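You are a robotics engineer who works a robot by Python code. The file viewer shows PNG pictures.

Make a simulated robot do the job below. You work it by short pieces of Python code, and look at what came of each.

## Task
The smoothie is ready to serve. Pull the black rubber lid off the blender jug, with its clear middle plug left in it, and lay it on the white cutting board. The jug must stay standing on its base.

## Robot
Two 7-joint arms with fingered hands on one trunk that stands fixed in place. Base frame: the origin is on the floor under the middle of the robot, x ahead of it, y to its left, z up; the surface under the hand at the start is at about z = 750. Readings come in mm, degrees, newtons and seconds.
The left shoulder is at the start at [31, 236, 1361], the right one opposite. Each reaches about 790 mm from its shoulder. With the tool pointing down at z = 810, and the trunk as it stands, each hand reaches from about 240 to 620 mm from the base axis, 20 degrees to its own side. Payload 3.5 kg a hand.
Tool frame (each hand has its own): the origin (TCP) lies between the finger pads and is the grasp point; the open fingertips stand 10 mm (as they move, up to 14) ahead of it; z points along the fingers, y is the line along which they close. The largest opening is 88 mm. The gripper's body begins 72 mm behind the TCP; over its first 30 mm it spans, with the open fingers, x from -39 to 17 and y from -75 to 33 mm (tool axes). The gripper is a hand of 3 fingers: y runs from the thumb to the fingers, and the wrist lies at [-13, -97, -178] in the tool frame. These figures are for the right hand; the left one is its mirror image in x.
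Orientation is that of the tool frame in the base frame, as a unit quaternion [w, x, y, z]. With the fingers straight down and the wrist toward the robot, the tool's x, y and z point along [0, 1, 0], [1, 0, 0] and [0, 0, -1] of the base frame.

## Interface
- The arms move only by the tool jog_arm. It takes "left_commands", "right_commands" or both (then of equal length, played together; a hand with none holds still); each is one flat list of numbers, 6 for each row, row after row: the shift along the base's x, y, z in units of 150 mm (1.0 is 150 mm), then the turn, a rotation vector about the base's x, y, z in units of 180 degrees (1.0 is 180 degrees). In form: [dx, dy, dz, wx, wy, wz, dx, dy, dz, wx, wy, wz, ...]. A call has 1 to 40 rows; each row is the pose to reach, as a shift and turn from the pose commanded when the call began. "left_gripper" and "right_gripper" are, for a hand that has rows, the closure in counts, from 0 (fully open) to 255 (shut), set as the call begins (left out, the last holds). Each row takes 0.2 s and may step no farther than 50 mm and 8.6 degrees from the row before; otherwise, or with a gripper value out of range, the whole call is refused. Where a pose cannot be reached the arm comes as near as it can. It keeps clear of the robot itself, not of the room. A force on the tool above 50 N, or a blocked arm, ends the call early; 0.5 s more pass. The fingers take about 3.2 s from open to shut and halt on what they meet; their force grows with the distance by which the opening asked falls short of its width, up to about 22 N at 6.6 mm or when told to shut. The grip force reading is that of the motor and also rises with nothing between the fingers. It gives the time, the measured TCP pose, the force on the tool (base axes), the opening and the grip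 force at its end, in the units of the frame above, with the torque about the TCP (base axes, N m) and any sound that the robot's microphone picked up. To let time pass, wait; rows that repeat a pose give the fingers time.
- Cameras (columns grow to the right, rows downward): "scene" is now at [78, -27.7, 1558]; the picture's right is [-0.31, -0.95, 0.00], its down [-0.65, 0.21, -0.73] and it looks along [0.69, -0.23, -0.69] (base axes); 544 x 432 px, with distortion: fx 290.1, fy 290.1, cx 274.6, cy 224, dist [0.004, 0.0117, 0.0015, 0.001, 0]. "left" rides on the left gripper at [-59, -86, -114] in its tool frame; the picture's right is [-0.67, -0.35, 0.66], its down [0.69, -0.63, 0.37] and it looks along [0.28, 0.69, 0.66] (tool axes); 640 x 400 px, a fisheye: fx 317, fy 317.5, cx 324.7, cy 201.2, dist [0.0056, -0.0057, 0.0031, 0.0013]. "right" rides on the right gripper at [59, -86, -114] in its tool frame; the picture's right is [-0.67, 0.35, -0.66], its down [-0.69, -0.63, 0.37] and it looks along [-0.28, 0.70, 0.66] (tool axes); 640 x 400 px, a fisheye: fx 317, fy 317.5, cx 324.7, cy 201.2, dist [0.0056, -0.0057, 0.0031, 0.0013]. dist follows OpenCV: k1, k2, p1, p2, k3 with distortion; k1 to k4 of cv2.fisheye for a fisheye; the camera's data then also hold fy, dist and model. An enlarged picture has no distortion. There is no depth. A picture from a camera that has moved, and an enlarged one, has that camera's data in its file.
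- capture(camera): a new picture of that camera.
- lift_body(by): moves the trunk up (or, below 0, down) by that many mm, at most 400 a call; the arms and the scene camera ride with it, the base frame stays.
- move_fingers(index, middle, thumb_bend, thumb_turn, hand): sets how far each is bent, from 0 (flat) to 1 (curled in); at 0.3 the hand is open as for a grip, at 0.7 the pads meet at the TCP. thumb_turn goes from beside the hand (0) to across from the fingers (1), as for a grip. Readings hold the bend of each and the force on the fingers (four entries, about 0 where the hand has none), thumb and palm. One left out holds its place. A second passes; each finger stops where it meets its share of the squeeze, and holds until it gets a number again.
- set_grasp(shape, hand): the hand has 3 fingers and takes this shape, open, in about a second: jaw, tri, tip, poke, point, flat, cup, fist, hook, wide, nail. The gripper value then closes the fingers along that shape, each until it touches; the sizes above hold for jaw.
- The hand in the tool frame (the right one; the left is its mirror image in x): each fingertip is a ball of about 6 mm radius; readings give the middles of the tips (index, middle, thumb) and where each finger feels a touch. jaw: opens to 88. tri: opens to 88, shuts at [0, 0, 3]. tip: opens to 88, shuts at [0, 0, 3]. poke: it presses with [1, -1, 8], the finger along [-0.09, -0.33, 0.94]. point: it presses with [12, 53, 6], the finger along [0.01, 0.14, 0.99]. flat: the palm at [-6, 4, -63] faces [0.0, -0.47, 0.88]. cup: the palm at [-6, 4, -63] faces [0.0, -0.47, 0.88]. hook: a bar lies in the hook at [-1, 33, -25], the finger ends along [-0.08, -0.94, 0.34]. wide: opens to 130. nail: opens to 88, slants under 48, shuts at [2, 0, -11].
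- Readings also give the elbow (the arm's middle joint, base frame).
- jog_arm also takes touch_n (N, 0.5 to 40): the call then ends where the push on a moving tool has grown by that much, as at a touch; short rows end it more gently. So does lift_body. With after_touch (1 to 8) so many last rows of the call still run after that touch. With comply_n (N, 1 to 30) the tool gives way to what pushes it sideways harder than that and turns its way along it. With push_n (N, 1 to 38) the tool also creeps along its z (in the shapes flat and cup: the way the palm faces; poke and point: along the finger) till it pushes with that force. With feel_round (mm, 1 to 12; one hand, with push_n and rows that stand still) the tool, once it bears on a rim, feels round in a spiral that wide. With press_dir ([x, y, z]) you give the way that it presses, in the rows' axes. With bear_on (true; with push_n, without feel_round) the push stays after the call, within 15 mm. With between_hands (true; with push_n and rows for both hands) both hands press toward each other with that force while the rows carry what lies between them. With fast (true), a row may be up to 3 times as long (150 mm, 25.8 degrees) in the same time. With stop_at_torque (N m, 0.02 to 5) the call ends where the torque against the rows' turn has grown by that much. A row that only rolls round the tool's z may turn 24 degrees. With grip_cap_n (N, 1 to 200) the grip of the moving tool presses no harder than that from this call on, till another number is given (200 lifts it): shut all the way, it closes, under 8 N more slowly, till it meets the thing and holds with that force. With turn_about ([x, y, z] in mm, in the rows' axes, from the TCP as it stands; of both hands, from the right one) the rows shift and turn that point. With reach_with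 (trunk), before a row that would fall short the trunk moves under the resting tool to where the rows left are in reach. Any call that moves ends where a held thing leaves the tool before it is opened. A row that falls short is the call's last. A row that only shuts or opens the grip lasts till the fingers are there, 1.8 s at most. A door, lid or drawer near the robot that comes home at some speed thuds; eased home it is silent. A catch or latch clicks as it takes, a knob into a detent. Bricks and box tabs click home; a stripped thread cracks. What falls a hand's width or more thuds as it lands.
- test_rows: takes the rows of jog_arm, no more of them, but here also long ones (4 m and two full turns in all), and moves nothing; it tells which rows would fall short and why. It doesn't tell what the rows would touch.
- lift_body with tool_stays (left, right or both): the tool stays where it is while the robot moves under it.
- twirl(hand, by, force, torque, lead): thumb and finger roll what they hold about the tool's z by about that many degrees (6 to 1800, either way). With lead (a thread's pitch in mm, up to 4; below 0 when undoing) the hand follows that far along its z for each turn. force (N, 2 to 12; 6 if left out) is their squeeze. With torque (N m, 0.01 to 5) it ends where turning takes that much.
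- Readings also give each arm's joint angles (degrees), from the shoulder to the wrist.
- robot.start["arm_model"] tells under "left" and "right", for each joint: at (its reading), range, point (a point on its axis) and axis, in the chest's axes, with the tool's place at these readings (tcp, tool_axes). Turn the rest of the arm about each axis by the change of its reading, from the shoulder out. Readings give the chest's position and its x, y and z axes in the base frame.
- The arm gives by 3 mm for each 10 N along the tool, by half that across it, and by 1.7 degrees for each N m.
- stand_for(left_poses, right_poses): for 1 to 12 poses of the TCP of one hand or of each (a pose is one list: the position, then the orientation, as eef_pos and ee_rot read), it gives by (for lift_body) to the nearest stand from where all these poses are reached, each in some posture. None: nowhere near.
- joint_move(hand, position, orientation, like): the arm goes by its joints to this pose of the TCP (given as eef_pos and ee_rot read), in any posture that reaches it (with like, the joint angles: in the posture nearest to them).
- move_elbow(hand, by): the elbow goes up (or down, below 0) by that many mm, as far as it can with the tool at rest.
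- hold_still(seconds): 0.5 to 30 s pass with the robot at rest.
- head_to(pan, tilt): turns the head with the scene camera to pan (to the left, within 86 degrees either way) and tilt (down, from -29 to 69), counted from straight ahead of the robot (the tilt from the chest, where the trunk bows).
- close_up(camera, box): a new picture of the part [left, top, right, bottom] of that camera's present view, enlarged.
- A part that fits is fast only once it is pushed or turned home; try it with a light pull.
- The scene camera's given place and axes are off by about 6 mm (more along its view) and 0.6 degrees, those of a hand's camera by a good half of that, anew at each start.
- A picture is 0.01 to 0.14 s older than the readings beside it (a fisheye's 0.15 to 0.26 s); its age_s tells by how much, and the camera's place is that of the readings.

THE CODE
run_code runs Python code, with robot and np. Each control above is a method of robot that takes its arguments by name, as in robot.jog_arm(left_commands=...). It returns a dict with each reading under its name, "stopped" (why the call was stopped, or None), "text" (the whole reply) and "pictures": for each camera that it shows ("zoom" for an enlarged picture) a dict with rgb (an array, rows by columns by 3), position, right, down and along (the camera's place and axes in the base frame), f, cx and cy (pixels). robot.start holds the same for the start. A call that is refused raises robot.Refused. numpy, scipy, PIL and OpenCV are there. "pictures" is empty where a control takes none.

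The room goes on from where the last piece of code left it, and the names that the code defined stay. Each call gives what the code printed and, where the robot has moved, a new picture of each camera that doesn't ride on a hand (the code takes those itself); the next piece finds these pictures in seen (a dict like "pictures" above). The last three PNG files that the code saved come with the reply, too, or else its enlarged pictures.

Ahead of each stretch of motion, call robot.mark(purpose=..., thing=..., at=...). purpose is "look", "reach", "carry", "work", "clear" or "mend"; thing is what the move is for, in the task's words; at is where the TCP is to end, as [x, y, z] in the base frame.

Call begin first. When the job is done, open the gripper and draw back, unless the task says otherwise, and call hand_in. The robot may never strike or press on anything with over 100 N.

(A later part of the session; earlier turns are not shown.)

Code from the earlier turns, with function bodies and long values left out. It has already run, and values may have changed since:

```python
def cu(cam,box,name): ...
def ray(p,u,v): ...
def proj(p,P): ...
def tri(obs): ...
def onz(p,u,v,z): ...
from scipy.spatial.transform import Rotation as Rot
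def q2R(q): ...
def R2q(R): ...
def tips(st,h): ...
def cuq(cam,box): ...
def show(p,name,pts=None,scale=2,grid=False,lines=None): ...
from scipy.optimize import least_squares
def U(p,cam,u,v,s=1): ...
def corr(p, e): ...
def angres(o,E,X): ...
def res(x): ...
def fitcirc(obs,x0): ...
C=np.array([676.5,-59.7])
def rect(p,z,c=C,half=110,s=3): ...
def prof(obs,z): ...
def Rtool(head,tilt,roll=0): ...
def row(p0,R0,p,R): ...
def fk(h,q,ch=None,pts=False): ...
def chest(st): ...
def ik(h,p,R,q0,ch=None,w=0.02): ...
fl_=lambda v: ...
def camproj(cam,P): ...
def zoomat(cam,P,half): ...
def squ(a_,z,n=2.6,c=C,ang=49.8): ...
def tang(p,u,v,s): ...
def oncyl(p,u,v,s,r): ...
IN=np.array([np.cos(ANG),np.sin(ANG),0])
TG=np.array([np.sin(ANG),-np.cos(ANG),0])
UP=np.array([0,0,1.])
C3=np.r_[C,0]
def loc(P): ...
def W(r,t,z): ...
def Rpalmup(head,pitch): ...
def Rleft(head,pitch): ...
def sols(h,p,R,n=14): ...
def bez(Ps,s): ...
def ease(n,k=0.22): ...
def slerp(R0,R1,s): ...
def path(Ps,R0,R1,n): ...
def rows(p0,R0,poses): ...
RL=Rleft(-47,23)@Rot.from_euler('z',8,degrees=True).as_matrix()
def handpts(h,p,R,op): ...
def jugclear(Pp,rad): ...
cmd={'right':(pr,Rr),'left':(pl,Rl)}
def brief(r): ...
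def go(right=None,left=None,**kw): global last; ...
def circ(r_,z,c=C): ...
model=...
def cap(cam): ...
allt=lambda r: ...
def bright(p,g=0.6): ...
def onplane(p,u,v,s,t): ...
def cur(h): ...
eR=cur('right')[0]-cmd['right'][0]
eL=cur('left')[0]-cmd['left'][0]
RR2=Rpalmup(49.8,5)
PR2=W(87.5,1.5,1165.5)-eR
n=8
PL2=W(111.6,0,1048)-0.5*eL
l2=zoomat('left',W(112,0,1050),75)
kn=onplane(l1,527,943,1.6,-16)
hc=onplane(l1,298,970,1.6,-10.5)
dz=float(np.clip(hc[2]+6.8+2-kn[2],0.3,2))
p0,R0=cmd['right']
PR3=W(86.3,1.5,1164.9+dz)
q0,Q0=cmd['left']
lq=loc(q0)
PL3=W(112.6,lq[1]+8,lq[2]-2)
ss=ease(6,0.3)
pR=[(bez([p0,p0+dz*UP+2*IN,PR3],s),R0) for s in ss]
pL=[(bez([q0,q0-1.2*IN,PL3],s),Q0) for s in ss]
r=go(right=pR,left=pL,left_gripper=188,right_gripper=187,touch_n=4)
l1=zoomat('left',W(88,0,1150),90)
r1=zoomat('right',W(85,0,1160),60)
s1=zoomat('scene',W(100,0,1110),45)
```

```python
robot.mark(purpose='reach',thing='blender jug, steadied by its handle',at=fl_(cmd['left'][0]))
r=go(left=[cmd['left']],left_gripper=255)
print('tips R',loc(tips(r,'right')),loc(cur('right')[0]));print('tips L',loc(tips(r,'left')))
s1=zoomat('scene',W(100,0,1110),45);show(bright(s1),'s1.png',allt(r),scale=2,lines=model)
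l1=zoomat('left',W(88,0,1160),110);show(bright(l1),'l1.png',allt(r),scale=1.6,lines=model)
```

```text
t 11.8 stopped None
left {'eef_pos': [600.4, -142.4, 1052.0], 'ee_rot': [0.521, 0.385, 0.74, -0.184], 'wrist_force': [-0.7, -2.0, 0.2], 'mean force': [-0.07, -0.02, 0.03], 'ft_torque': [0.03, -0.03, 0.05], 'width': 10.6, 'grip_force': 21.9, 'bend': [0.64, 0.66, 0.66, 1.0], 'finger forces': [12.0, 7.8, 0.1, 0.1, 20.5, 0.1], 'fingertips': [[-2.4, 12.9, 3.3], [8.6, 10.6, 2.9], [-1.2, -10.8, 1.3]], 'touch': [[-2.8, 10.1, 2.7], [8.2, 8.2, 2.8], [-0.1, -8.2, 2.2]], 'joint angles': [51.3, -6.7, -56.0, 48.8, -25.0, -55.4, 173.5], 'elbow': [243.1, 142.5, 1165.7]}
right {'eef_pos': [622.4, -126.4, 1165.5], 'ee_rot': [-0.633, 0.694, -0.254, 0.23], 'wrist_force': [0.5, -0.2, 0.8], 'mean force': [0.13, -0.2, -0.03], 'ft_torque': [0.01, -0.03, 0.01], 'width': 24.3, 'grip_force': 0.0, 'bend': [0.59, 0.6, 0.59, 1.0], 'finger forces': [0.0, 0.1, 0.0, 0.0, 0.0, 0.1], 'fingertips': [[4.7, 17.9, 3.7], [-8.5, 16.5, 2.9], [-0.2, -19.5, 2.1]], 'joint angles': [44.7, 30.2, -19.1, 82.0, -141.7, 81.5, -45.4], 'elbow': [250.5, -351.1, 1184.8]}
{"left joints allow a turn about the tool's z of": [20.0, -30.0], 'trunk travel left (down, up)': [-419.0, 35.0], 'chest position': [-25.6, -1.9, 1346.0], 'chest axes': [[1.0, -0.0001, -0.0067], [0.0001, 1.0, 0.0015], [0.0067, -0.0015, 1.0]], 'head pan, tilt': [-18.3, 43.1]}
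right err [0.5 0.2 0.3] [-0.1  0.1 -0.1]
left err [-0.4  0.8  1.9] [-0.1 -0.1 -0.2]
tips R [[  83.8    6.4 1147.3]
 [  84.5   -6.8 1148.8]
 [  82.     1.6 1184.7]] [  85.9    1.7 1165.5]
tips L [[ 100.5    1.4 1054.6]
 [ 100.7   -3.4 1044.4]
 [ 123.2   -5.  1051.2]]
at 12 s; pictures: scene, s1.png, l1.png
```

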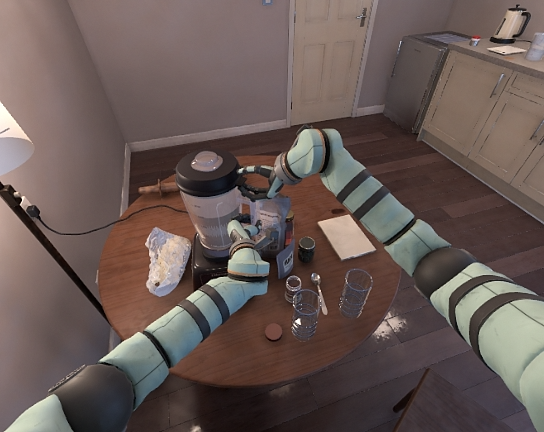

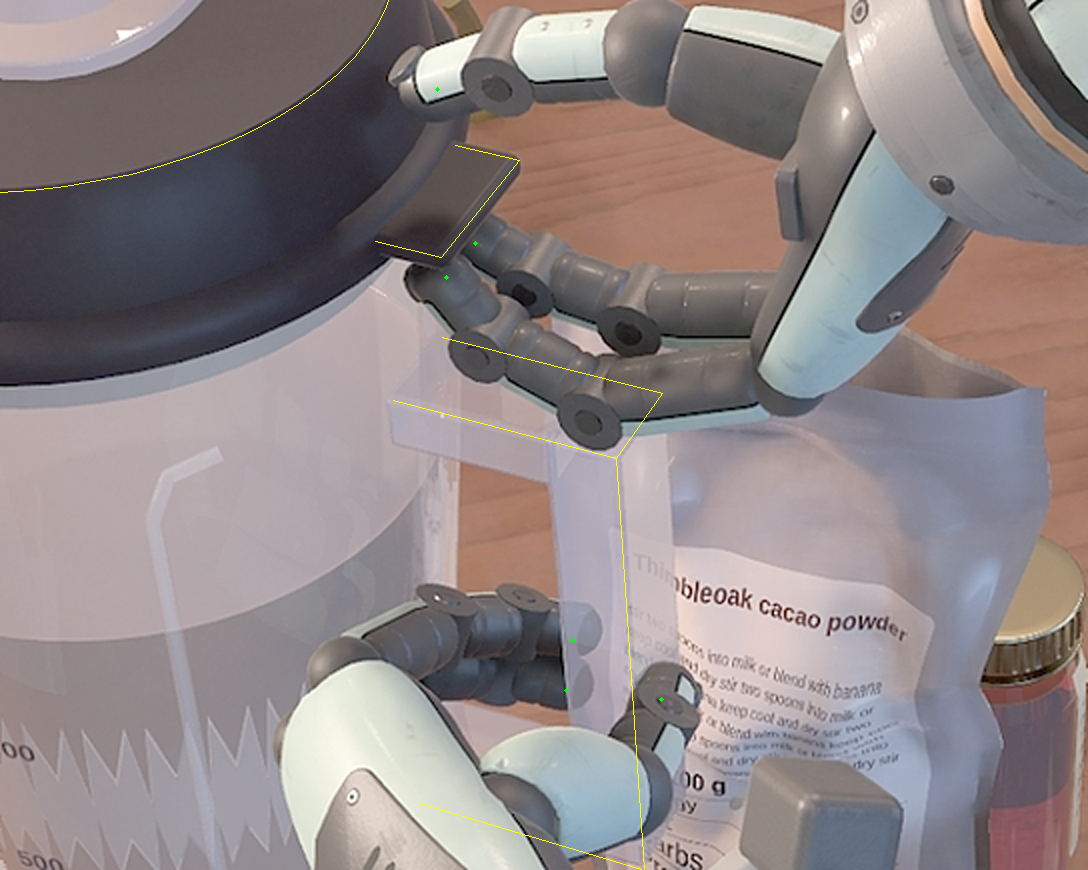

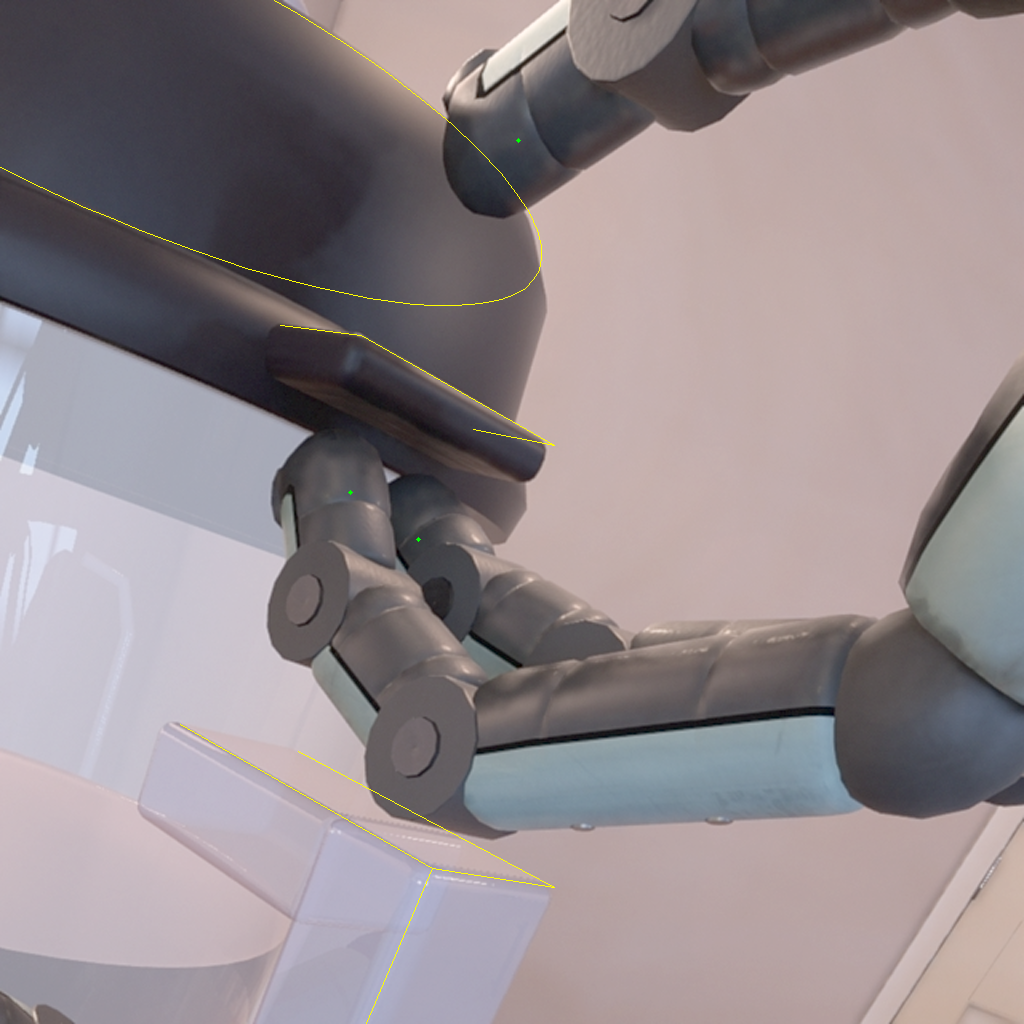

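```python
print('PIP',onplane(l1,414,745,1.6,-15),'tip',onplane(l1,332,480,1.6,-7))
p0,R0=cmd['right']
robot.mark(purpose='reach',thing='black rubber lid by its tab',at=fl_(p0-1.0*UP))
r=go(right=[(p0-1.0*UP+0.5*IN,R0)]*5,right_gripper=255)
def look(r,P=None):
    print('tips R',loc(tips(r,'right')),loc(cur('right')[0]));print('tips L',loc(tips(r,'left')))
    global s1,l1,r1
    P=cur('right')[0]
    s1=zoomat('scene',W(30,0,1110),75);show(bright(s1),'s1.png',allt(r),scale=2,lines=model)
    l1=zoomat('left',P,110);show(bright(l1),'l1.png',allt(r),scale=1.6,lines=model)
    r1=zoomat('right',P,70);show(bright(r1),'r1.png',allt(r),scale=1.2)
look(r)
```

```text
PIP [ 115.2  -15.  1128.7] tip [  81.2   -7.  1149.5]
t 13.2 stopped None
left {'eef_pos': [602.4, -142.8, 1053.7], 'ee_rot': [0.52, 0.385, 0.74, -0.183], 'wrist_force': [0.4, -2.6, 0.9], 'mean force': [-0.11, -2.08, 0.69], 'ft_torque': [0.02, -0.04, 0.04], 'width': 10.1, 'grip_force': 22.4, 'bend': [0.65, 0.66, 0.65, 1.0], 'finger forces': [14.6, 8.1, 0.1, 0.0, 22.0, 0.0], 'fingertips': [[-1.0, 12.0, 3.0], [8.9, 9.7, 2.7], [0.2, -11.0, 2.7]], 'touch': [[-1.1, 8.8, 2.8], [8.0, 8.8, 4.0], [0.3, -7.6, 2.0]], 'joint angles': [51.4, -6.6, -56.0, 48.8, -25.0, -55.4, 173.4], 'elbow': [243.4, 144.8, 1166.3]}
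right {'eef_pos': [623.0, -124.9, 1164.0], 'ee_rot': [-0.634, 0.693, -0.255, 0.232], 'wrist_force': [0.4, 0.4, -0.6], 'mean force': [0.05, -0.44, -1.35], 'ft_torque': [-0.04, 0.01, -0.02], 'width': 7.0, 'grip_force': 12.3, 'bend': [0.63, 0.64, 0.72, 1.0], 'finger forces': [0.1, 0.8, 0.0, 0.0, 0.0, 0.0], 'fingertips': [[5.7, 13.6, 3.1], [-8.9, 13.1, 3.6], [0.0, -4.5, 2.4]], 'touch': [None, [-8.8, 7.8, 2.5], None], 'joint angles': [44.6, 30.1, -19.2, 81.8, -141.7, 81.3, -45.5], 'elbow': [250.5, -351.1, 1184.8]}
{"right joints allow a turn about the tool's z of": [140.0, -40.0], 'trunk travel left (down, up)': [-419.0, 35.0], 'chest position': [-25.5, -2.1, 1346.0], 'chest axes': [[1.0, 0.0, -0.0068], [0.0, 1.0, 0.0017], [0.0068, -0.0017, 1.0]], 'head pan, tilt': [-18.3, 43.1]}
right err [ 0.7  1.3 -0.2] [ 0.1 -0.  -0.3]
left err [1.6 0.4 3.6] [ 0.  -0.1 -0.1]
tips R [[  82.5    6.9 1150.2]
 [  81.9   -7.7 1150.6]
 [  81.5    1.2 1168.3]] [  84.3    1.2 1164. ]
tips L [[ 100.1    2.2 1055. ]
 [ 100.5   -2.1 1045.8]
 [ 122.3   -2.4 1051. ]]
at 13 s; pictures: scene, s1.png, l1.png, r1.png
```

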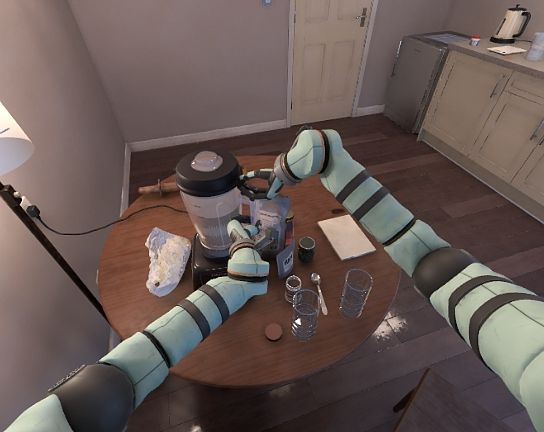

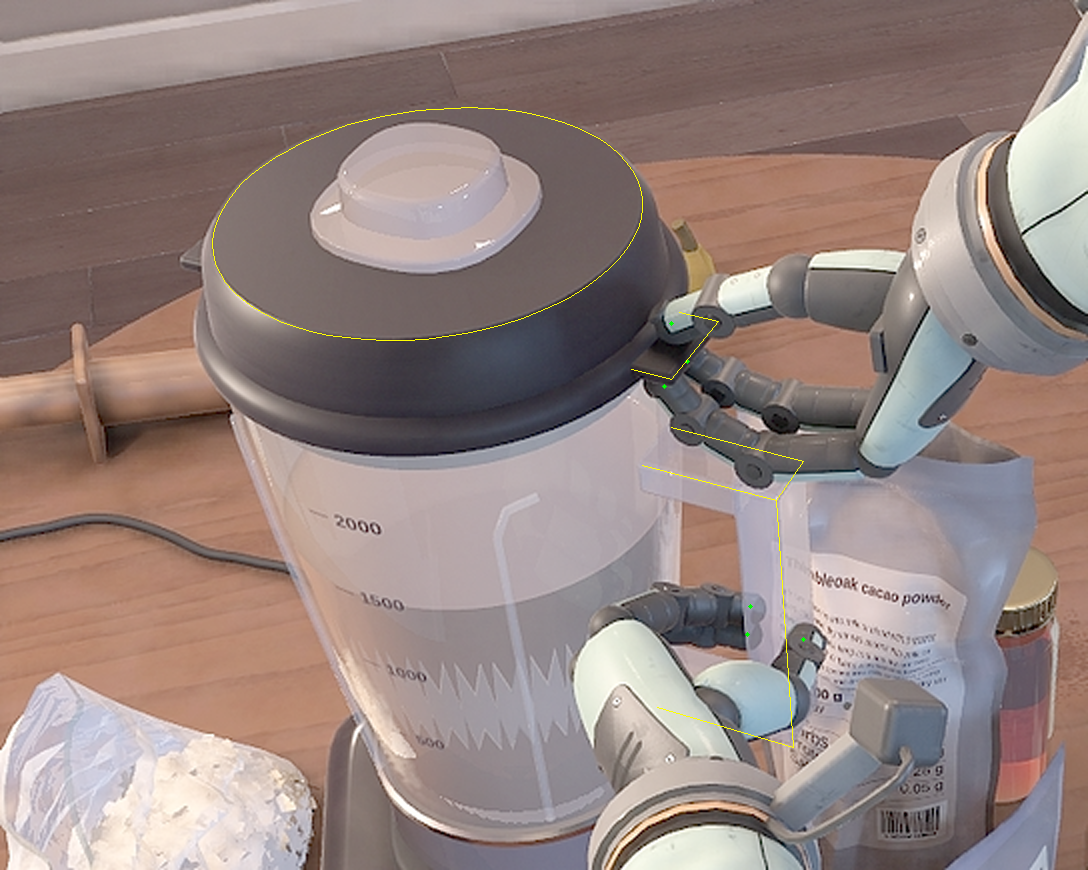

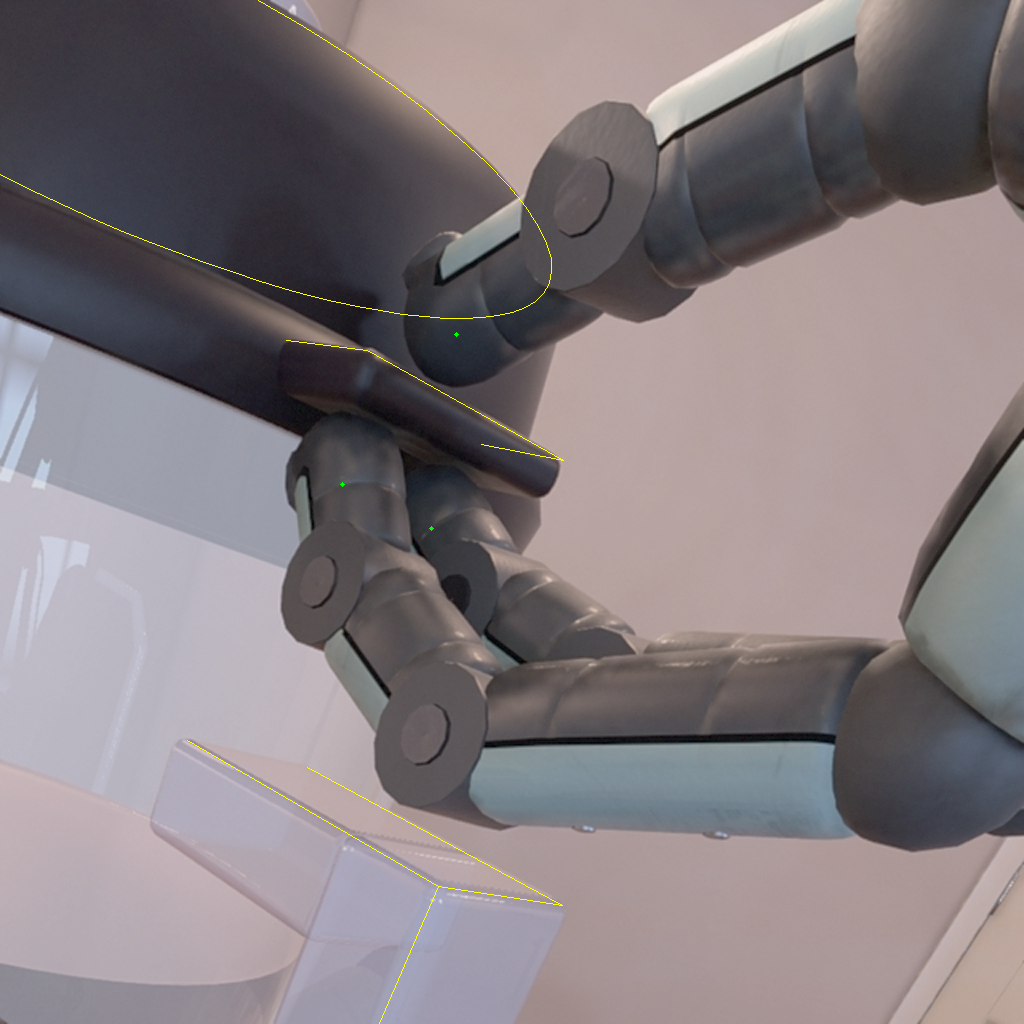

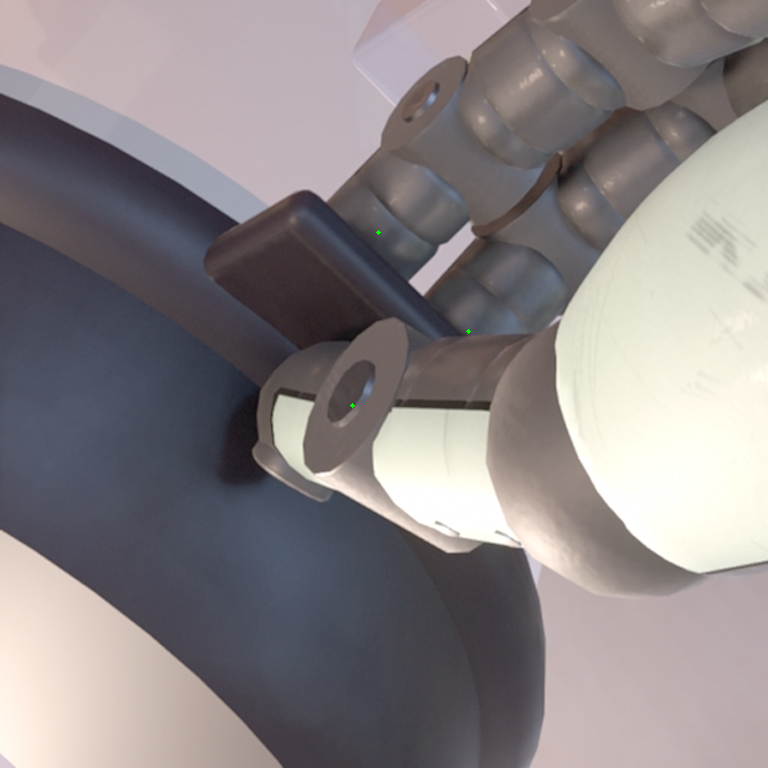

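```python
print(robot.capture(camera='scene').keys())
r=last=robot.hold_still(seconds=0.5);brief(r)
look(r)
```

```text
dict_keys(['stopped', 'text', 'taken', 'pictures'])
t 13.8 stopped None
left {'eef_pos': [602.5, -142.8, 1053.7], 'ee_rot': [0.52, 0.385, 0.74, -0.183], 'wrist_force': [-0.8, -2.4, 1.2], 'mean force': [-0.15, -2.23, 1.58], 'ft_torque': [0.04, -0.02, -0.01], 'width': 10.3, 'grip_force': 21.2, 'bend': [0.65, 0.66, 0.65, 1.0], 'finger forces': [14.5, 7.8, 0.1, 0.1, 22.0, 0.1], 'fingertips': [[-1.0, 12.0, 3.0], [8.9, 9.7, 2.7], [-0.3, -12.0, 2.2]], 'touch': [[-0.3, 9.2, 2.6], [7.5, 6.6, 3.5], [0.5, -7.2, 1.9]], 'joint angles': [51.3, -6.6, -56.0, 48.8, -25.0, -55.5, 173.4], 'elbow': [243.9, 143.7, 1162.1]}
right {'eef_pos': [623.4, -124.8, 1163.7], 'ee_rot': [-0.633, 0.693, -0.255, 0.232], 'wrist_force': [0.6, -0.2, -0.5], 'mean force': [0.79, 0.39, -0.05], 'ft_torque': [-0.02, -0.01, 0.01], 'width': 6.6, 'grip_force': 21.9, 'bend': [0.67, 0.65, 0.73, 1.0], 'finger forces': [10.6, 6.8, 0.0, 0.0, 16.5, 0.1], 'fingertips': [[4.2, 10.7, 3.1], [-7.9, 10.8, 3.2], [0.0, -1.1, 0.8]], 'touch': [[4.0, 7.8, 2.1], [-10.0, 7.6, 4.5], [0.1, 3.5, 0.0]], 'joint angles': [44.6, 30.1, -19.2, 81.8, -141.7, 81.3, -45.5], 'elbow': [250.5, -351.1, 1184.8]}
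{'trunk travel left (down, up)': [-419.0, 35.0], 'chest position': [-25.2, -2.0, 1346.0], 'chest axes': [[1.0, 0.0, -0.007], [0.0, 1.0, 0.0016], [0.007, -0.0016, 1.0]], 'head pan, tilt': [-18.3, 43.1]}
tips R [[  81.9    5.7 1152.8]
 [  81.8   -6.4 1152.7]
 [  83.1    1.5 1164.7]] [  84.     1.5 1163.7]
tips L [[ 100.     2.3 1055. ]
 [ 100.4   -2.1 1045.8]
 [ 123.2   -2.8 1051.6]]
at 14 s; pictures: scene, s1.png, l1.png, r1.png
```

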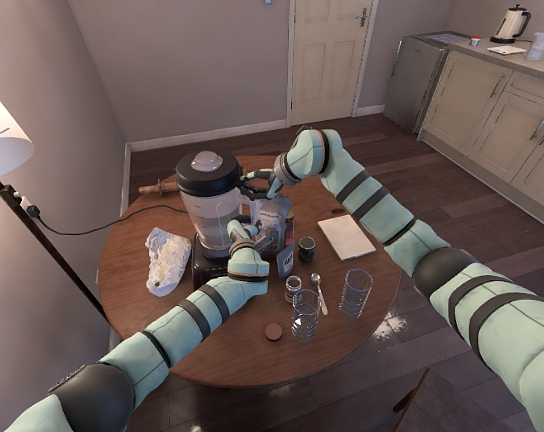

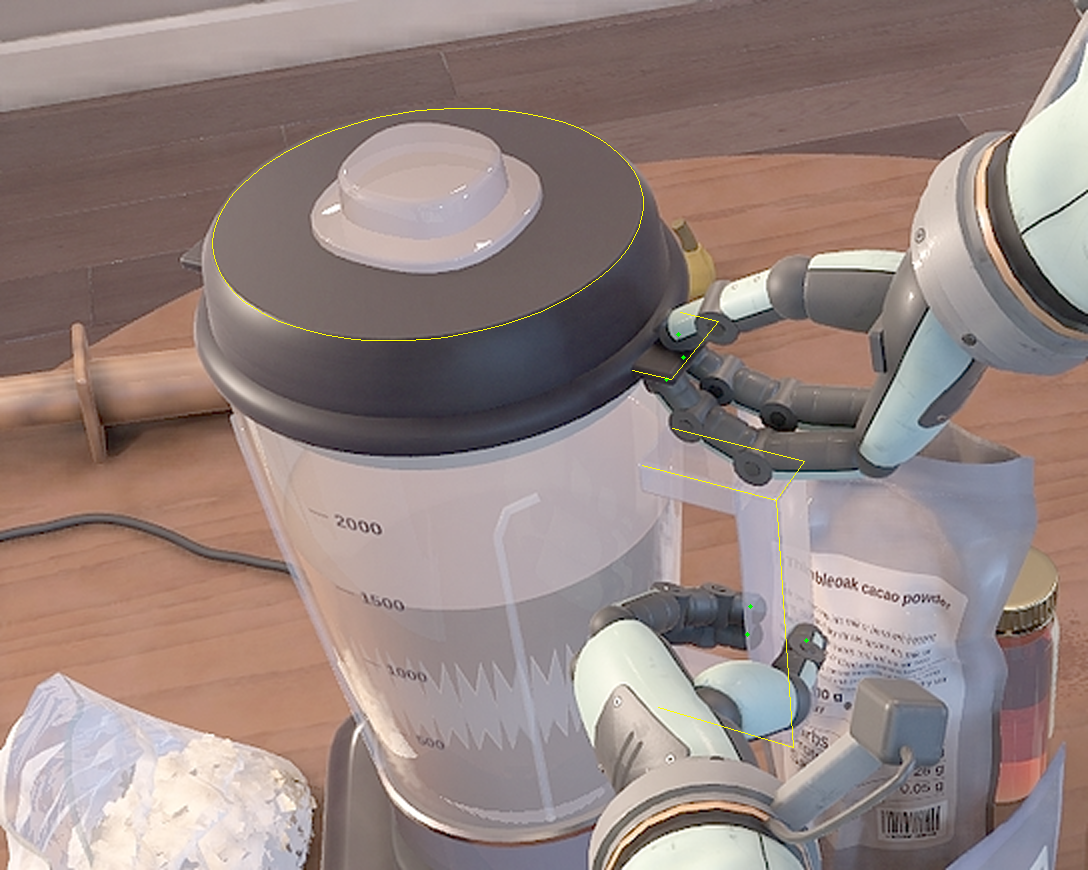

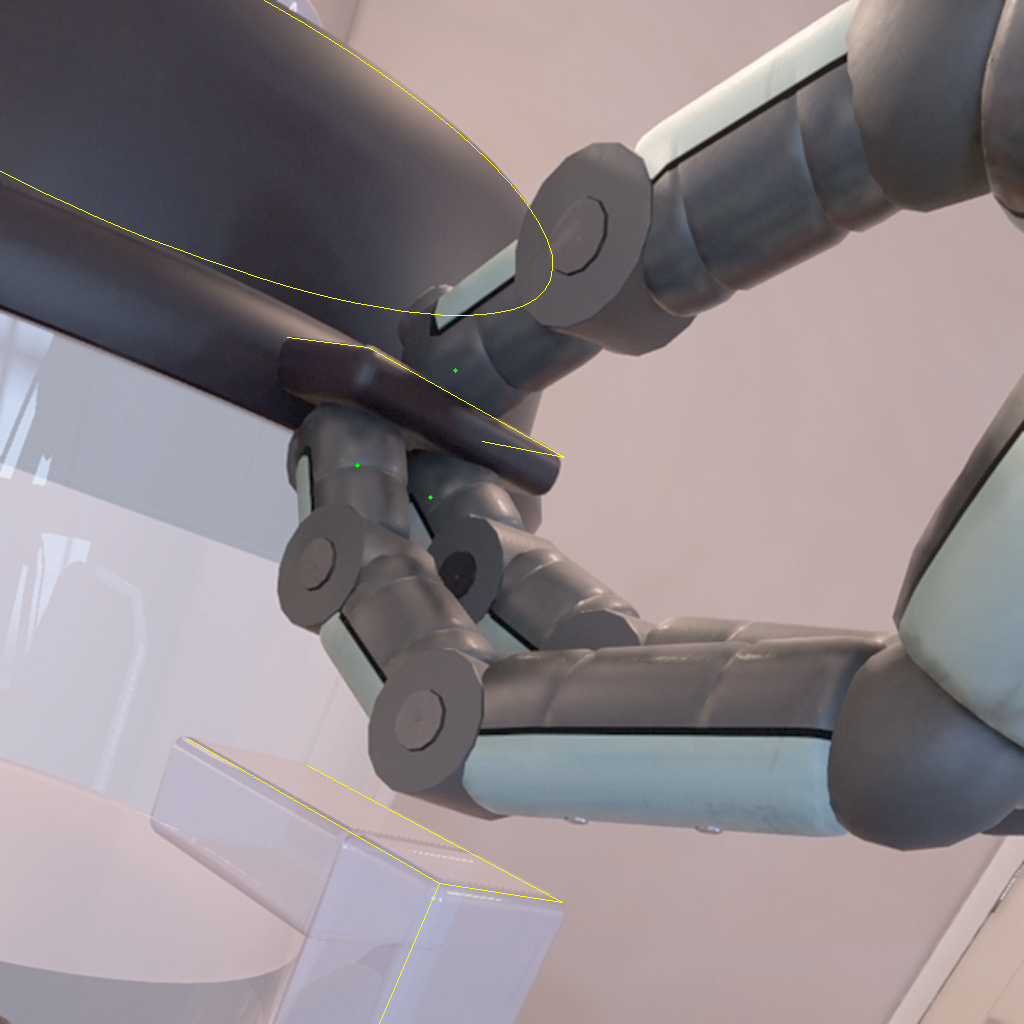

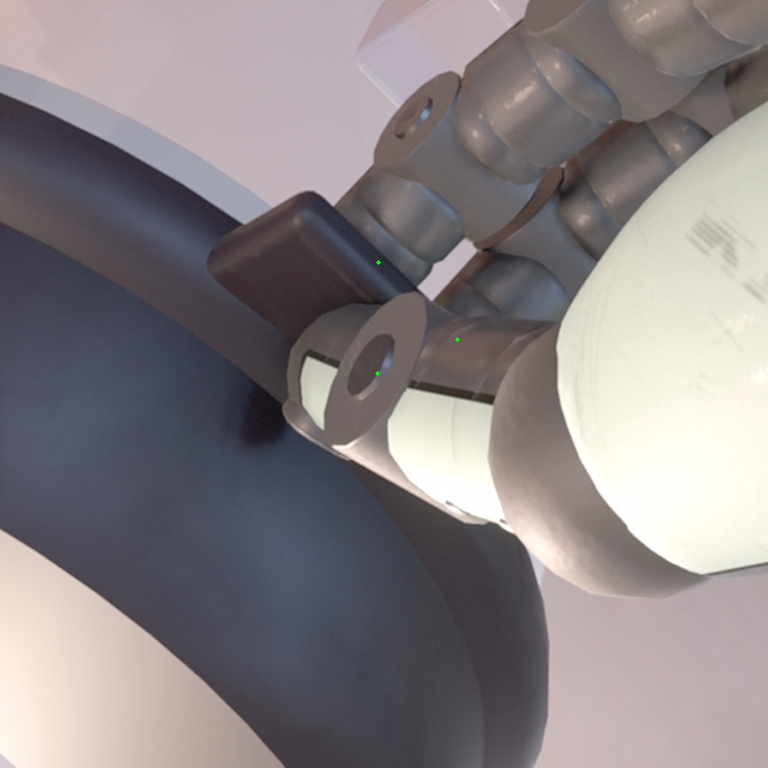

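```python
GP=np.array([0,5.3,2.0])  # pinch point in tool frame
def pinch_pose(G,R): return (G-R@GP,R)
p0,R0=cmd['right'];G0=p0+R0@GP
def pitched(R,deg): return R@Rot.from_euler('x',deg,degrees=True).as_matrix()  # + = nose up
print(pitched(R0,5)[:,2],R0[:,2])
robot.mark(purpose='work',thing='black rubber lid, pulled off the blender jug',at=fl_(p0+12*UP))
r=go(right=[pinch_pose(G0+12*s*UP,pitched(R0,4*s)) for s in np.arange(1,7)/6],touch_n=18)
look(r)
```

```text
[ 0.642  0.766 -0.004] [ 0.64   0.763 -0.091]
t 15.4 stopped None
left {'eef_pos': [602.6, -142.6, 1053.6], 'ee_rot': [0.52, 0.384, 0.74, -0.184], 'wrist_force': [0.1, -0.6, 0.5], 'ft_torque': [-0.03, 0.04, 0.08], 'width': 10.1, 'grip_force': 22.1, 'bend': [0.65, 0.66, 0.65, 1.0], 'finger forces': [14.8, 7.6, 0.0, 0.1, 22.3, 0.0], 'fingertips': [[-2.0, 12.8, 2.8], [8.9, 9.7, 2.7], [-0.3, -12.0, 2.2]], 'touch': [[-3.0, 8.4, 2.9], [7.7, 6.5, 2.5], [0.9, -7.5, 1.4]], 'joint angles': [51.3, -6.7, -55.9, 48.8, -24.9, -55.5, 173.4], 'elbow': [243.9, 143.7, 1162.1]}
right {'eef_pos': [621.7, -125.0, 1176.9], 'ee_rot': [-0.656, 0.673, -0.244, 0.24], 'wrist_force': [-0.5, 0.1, -1.3], 'ft_torque': [-0.1, 0.03, 0.0], 'width': 7.8, 'grip_force': 22.4, 'bend': [0.67, 0.66, 0.74, 1.0], 'finger forces': [12.3, 6.9, 0.1, 0.0, 17.4, 0.1], 'fingertips': [[0.8, 11.1, 1.7], [-10.1, 11.6, 3.2], [0.0, -1.1, 0.8]], 'touch': [[1.9, 7.8, 2.2], [-8.3, 8.6, 7.0], [-0.8, 2.1, 1.1]], 'joint angles': [43.2, 29.8, -17.1, 83.5, -140.3, 79.0, -45.8], 'elbow': [245.8, -352.6, 1181.5]}
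{"right joints allow a turn about the tool's z of": [110.0, -40.0], 'trunk travel left (down, up)': [-419.0, 35.0], 'chest position': [-25.3, -1.8, 1346.0], 'chest axes': [[1.0, 0.0, -0.007], [0.0, 1.0, 0.0014], [0.007, -0.0014, 1.0]], 'head pan, tilt': [-18.3, 43.1], 'heard': 'pop'}
right err [-0.3  1.5  0.8] [-0.3 -0.1 -0. ]
left err [1.8 0.6 3.5] [-0.1 -0.  -0.1]
tips R [[  83.8    1.1 1165.8]
 [  82.4   -9.8 1165.2]
 [  84.4    0.3 1178. ]] [  85.2    0.3 1176.9]
tips L [[  99.2    2.5 1056. ]
 [ 100.2   -2.1 1045.7]
 [ 123.    -2.8 1051.5]]
at 15 s; pictures: scene, s1.png, l1.png, r1.png
```

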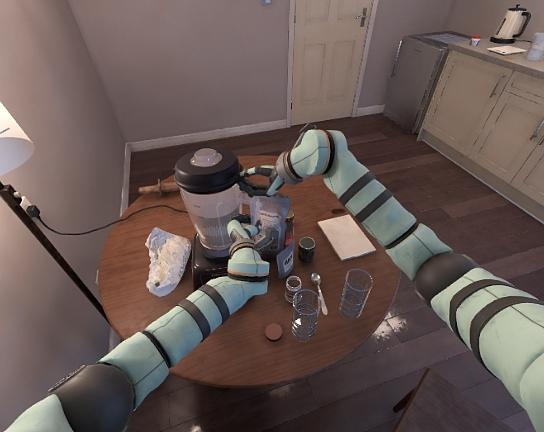

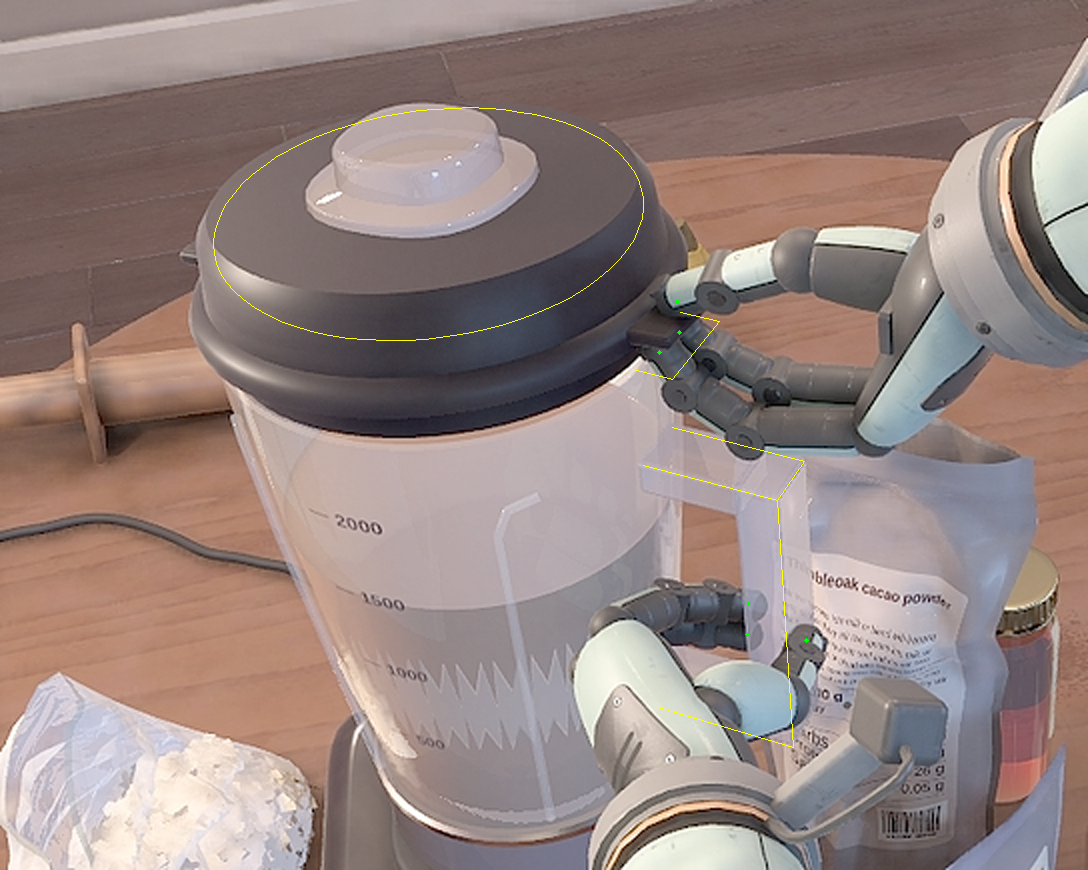

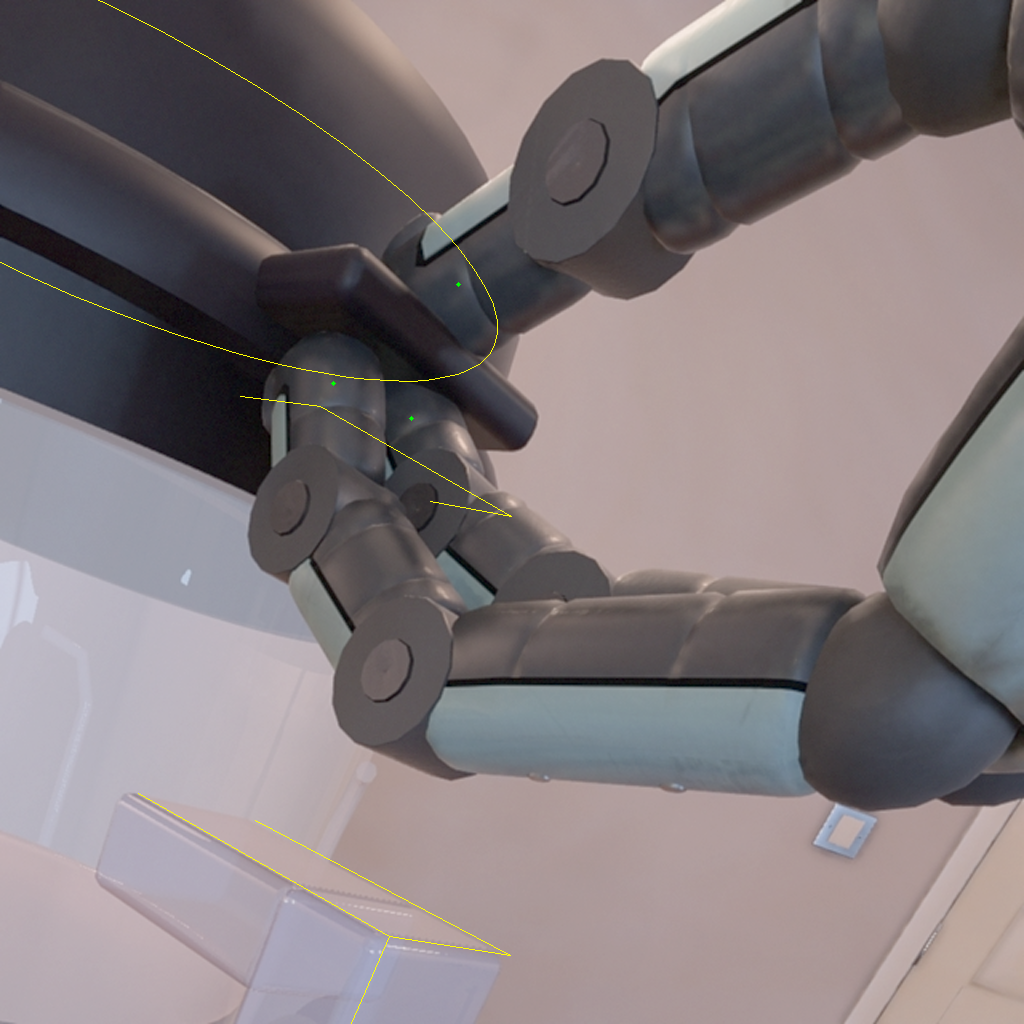

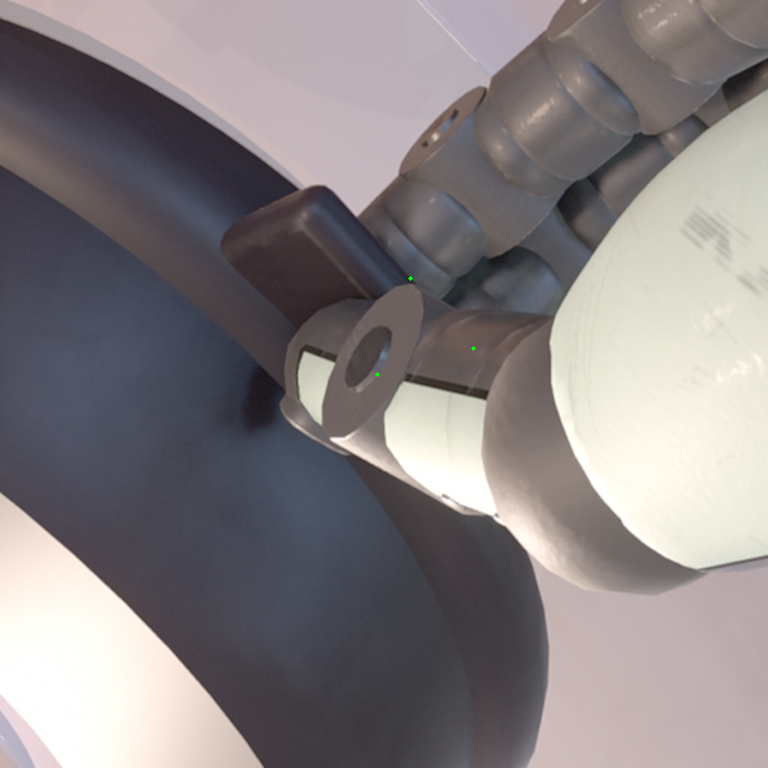

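```python
s2=zoomat('scene',W(10,0,1180),52);show(bright(s2),'s2.png',scale=2)
Lf=cap('left');Rf=cap('right');show(bright(Lf),'L.png',scale=2);show(bright(Rf),'R.png',scale=2)
```

```text
at 15 s; pictures: s2.png, L.png, R.png
```

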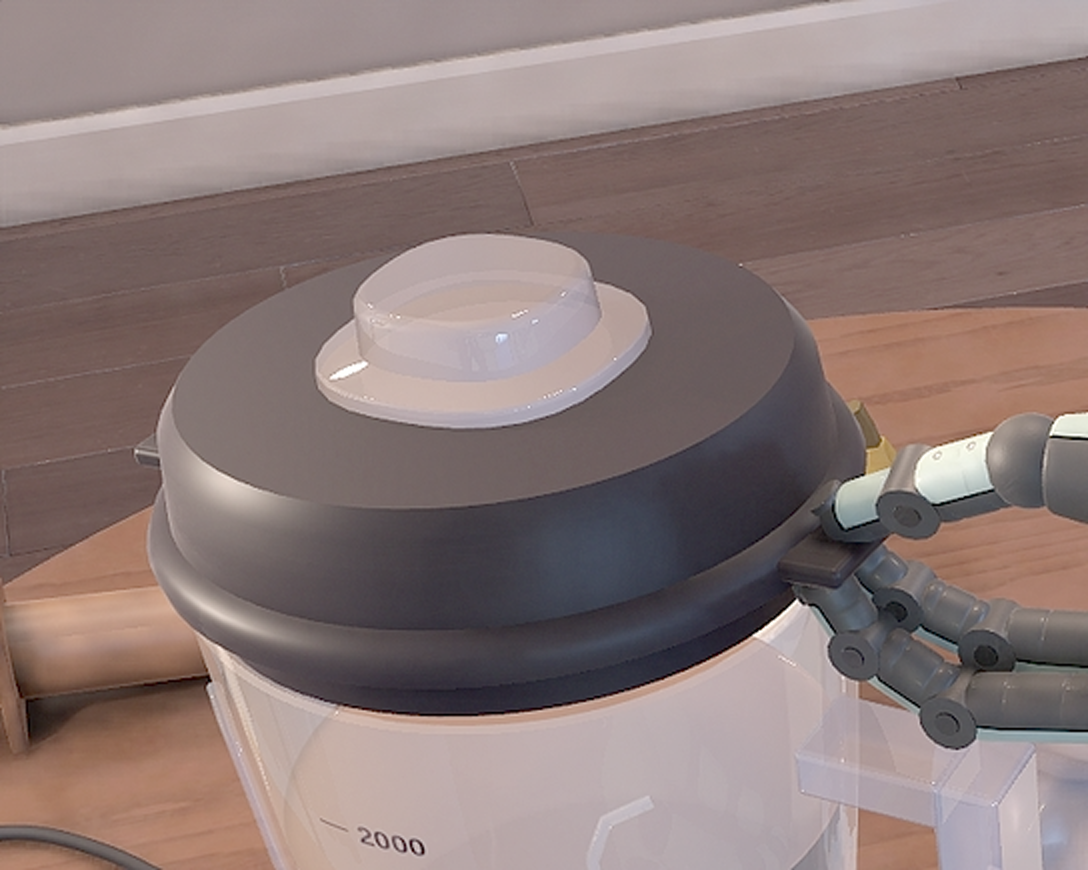

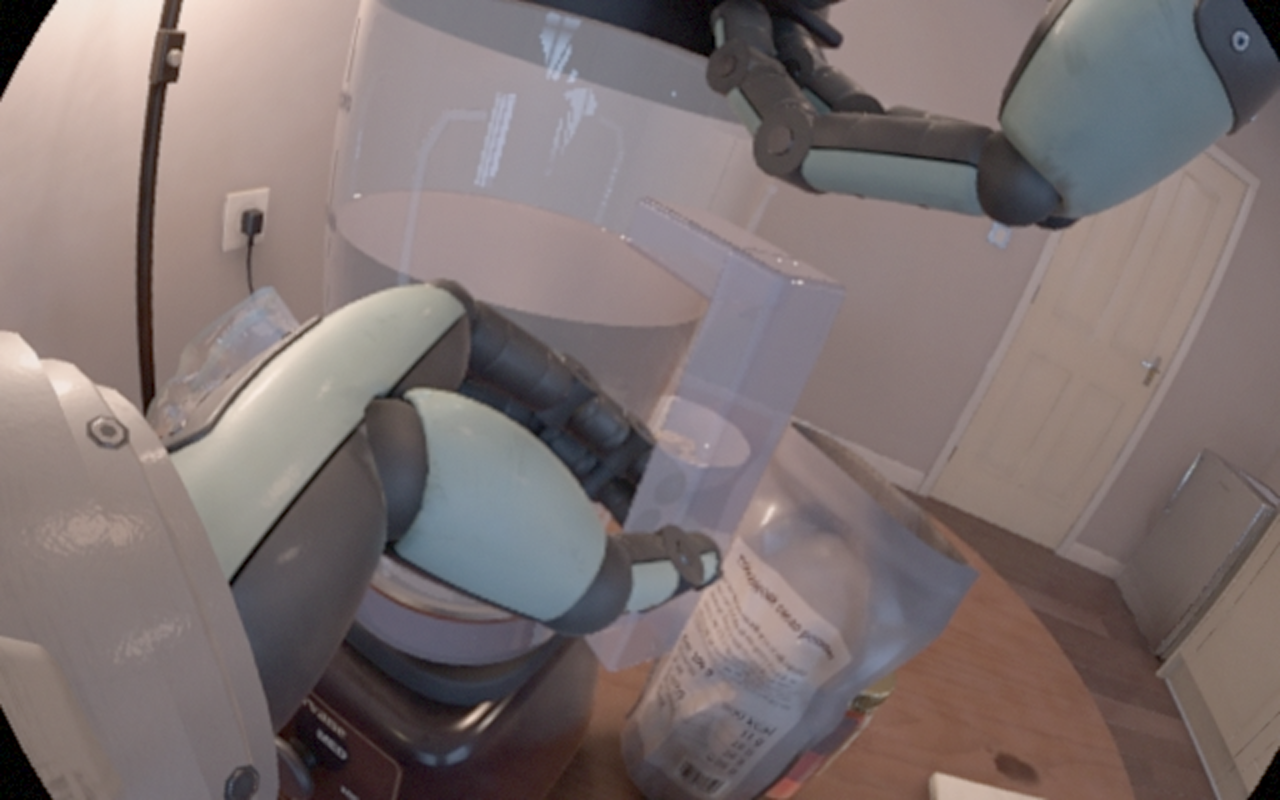

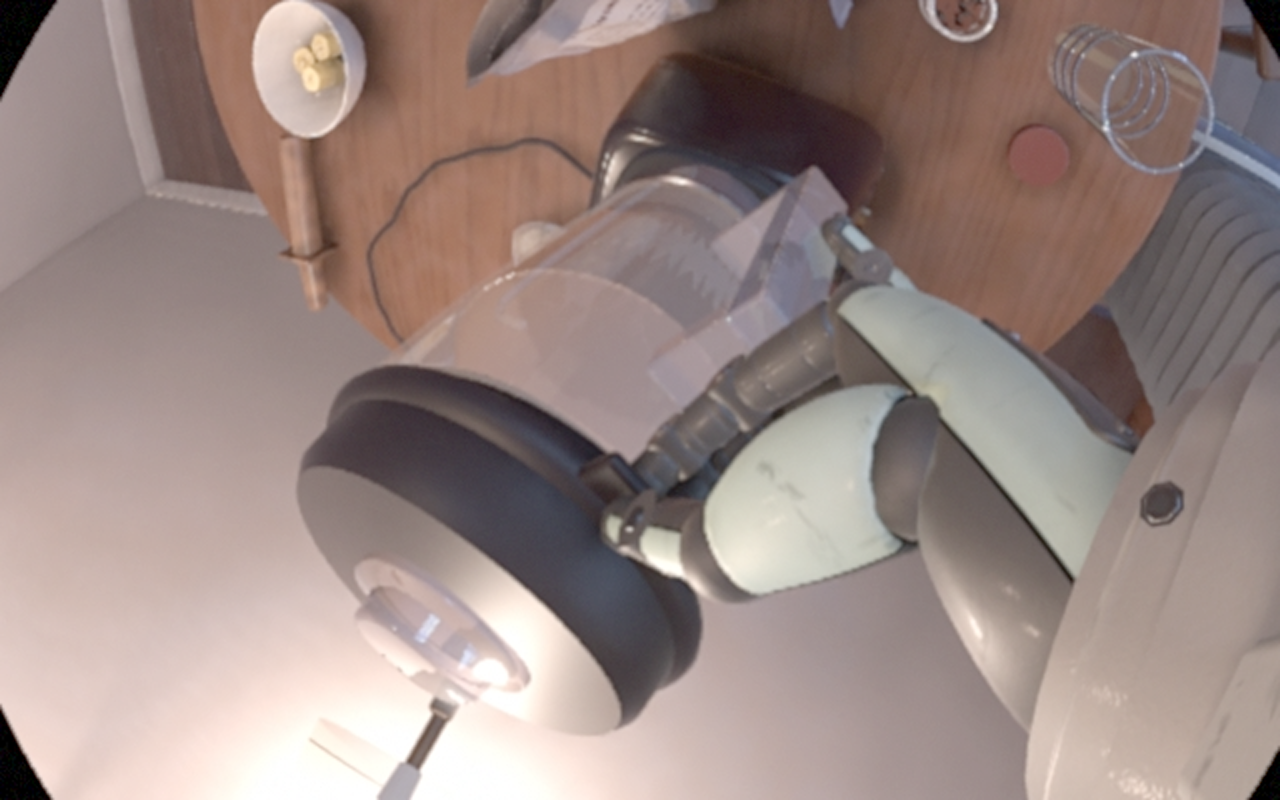

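```python
def fitlid(obs,c0,rad=66):
    def rr(x):
        nrm=np.array([x[3],x[4],1.]);nrm/=np.linalg.norm(nrm);out=[]
        for p,s,pts in obs:
            for u,v in pts:
                o,d=ray(p,(u+.5)/s-.5,(v+.5)/s-.5);P=o+d*((x[:3]-o)@nrm)/(d@nrm);w=P-x[:3]
                wn=w/np.linalg.norm(w);tg=np.cross(nrm,wn);m=np.cross(tg,d);m/=np.linalg.norm(m)
                out.append((np.linalg.norm(w)-rad)*abs(m@wn))
        return out
    so=least_squares(rr,np.r_[c0,0,0],x_scale=[1,1,1,.01,.01]);nrm=np.r_[so.x[3:],1];nrm/=np.linalg.norm(nrm)
    p,R=cur('right')
    print('centre',so.x[:3].round(1),loc(so.x[:3]),'n',nrm,'tilt in/tg',np.degrees(np.arcsin([nrm@IN,nrm@TG])).round(1),'res',np.abs(so.fun).max().round(1))
    print('in tool: centre',((so.x[:3]-p)@R).round(1),'droop,roll',np.degrees(np.arcsin([nrm@R[:,2],nrm@R[:,0]])).round(1))
    return so.x[:3],nrm
lc,ln=fitlid([(s2,2,[(173,410),(205,467),(290,501),(380,508),(500,495),(640,456),(750,395),(795,325),(750,269),(620,233),(280,292)]),
 (Rf,2,[(300,480),(325,466),(380,485),(450,528),(530,595),(600,675),(619,718),(590,735),(520,721),(330,565)])],np.r_[C,1197])
```

```text
centre [ 680.3  -59.2 1196. ] [  -2.8    2.6 1196. ] n [0.113 0.005 0.994] tilt in/tg [4.4 4.8] res 1.4
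in tool: centre [  2.6 -21.3  87.6] droop,roll [3.  4.9]
at 15 s; pictures: none, as the robot has not moved
```

```python
def rolled(R,deg): return R@Rot.from_euler('z',deg,degrees=True).as_matrix()
p0,R0=cmd['right'];G0=p0+R0@GP
robot.mark(purpose='work',thing='black rubber lid, pulled off the blender jug',at=fl_(p0+14*UP))
r=go(right=[pinch_pose(G0+14*s*UP,rolled(pitched(R0,10*s),-4*s)) for s in ease(7,0.25)],touch_n=10)
def look2():
    global s2,Rf,r1,l1
    p,R=cur('right');P=p+R@[0,-10,70]
    s2=zoomat('scene',P,55);show(bright(s2),'s2.png',scale=2)
    Rf=cap('right');show(bright(Rf),'R.png',scale=2)
    r1=zoomat('right',p,70);show(bright(r1),'r1.png',allt(last),scale=1.2)
look2()
```

```text
t 17.1 stopped None
left {'eef_pos': [602.7, -142.6, 1053.7], 'ee_rot': [0.52, 0.384, 0.74, -0.184], 'wrist_force': [1.6, -0.9, 1.1], 'ft_torque': [-0.04, 0.01, 0.1], 'width': 10.0, 'grip_force': 21.5, 'bend': [0.65, 0.67, 0.65, 1.0], 'finger forces': [14.5, 7.5, 0.0, 0.0, 21.7, 0.0], 'fingertips': [[-2.0, 12.8, 2.8], [8.9, 9.7, 2.7], [0.6, -11.9, 1.2]], 'touch': [[-4.2, 8.8, 3.2], [7.8, 6.4, 2.6], [1.3, -8.2, 2.7]], 'joint angles': [51.4, -6.7, -55.9, 48.8, -24.9, -55.5, 173.4], 'elbow': [243.9, 143.7, 1162.1]}
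right {'eef_pos': [621.3, -127.1, 1189.9], 'ee_rot': [0.703, -0.619, 0.204, -0.286], 'wrist_force': [-0.3, 1.0, -0.5], 'ft_torque': [-0.11, 0.06, -0.04], 'width': 7.2, 'grip_force': 21.8, 'bend': [0.68, 0.66, 0.73, 1.0], 'finger forces': [12.3, 7.6, 0.0, 0.0, 17.8, 0.1], 'fingertips': [[0.7, 10.2, 2.4], [-10.1, 11.6, 3.2], [0.8, -1.7, 0.9]], 'touch': [[1.8, 8.0, 3.6], [-7.0, 9.0, 8.0], [-0.8, 1.3, 1.3]], 'joint angles': [37.9, 26.9, -12.4, 86.8, -137.6, 69.2, -49.2], 'elbow': [227.9, -347.4, 1154.9]}
{"right joints allow a turn about the tool's z of": [100.0, -30.0], 'trunk travel left (down, up)': [-419.0, 35.0], 'chest position': [-25.4, -1.8, 1346.0], 'chest axes': [[1.0, 0.0, -0.0069], [0.0, 1.0, 0.0014], [0.0069, -0.0014, 1.0]], 'head pan, tilt': [-18.3, 43.1]}
right err [ 0.1 -0.2  0.2] [-0.1  0.1 -0.4]
left err [1.9 0.6 3.6] [-0.1 -0.  -0.1]
at 17 s; pictures: scene, s2.png, R.png, r1.png
```

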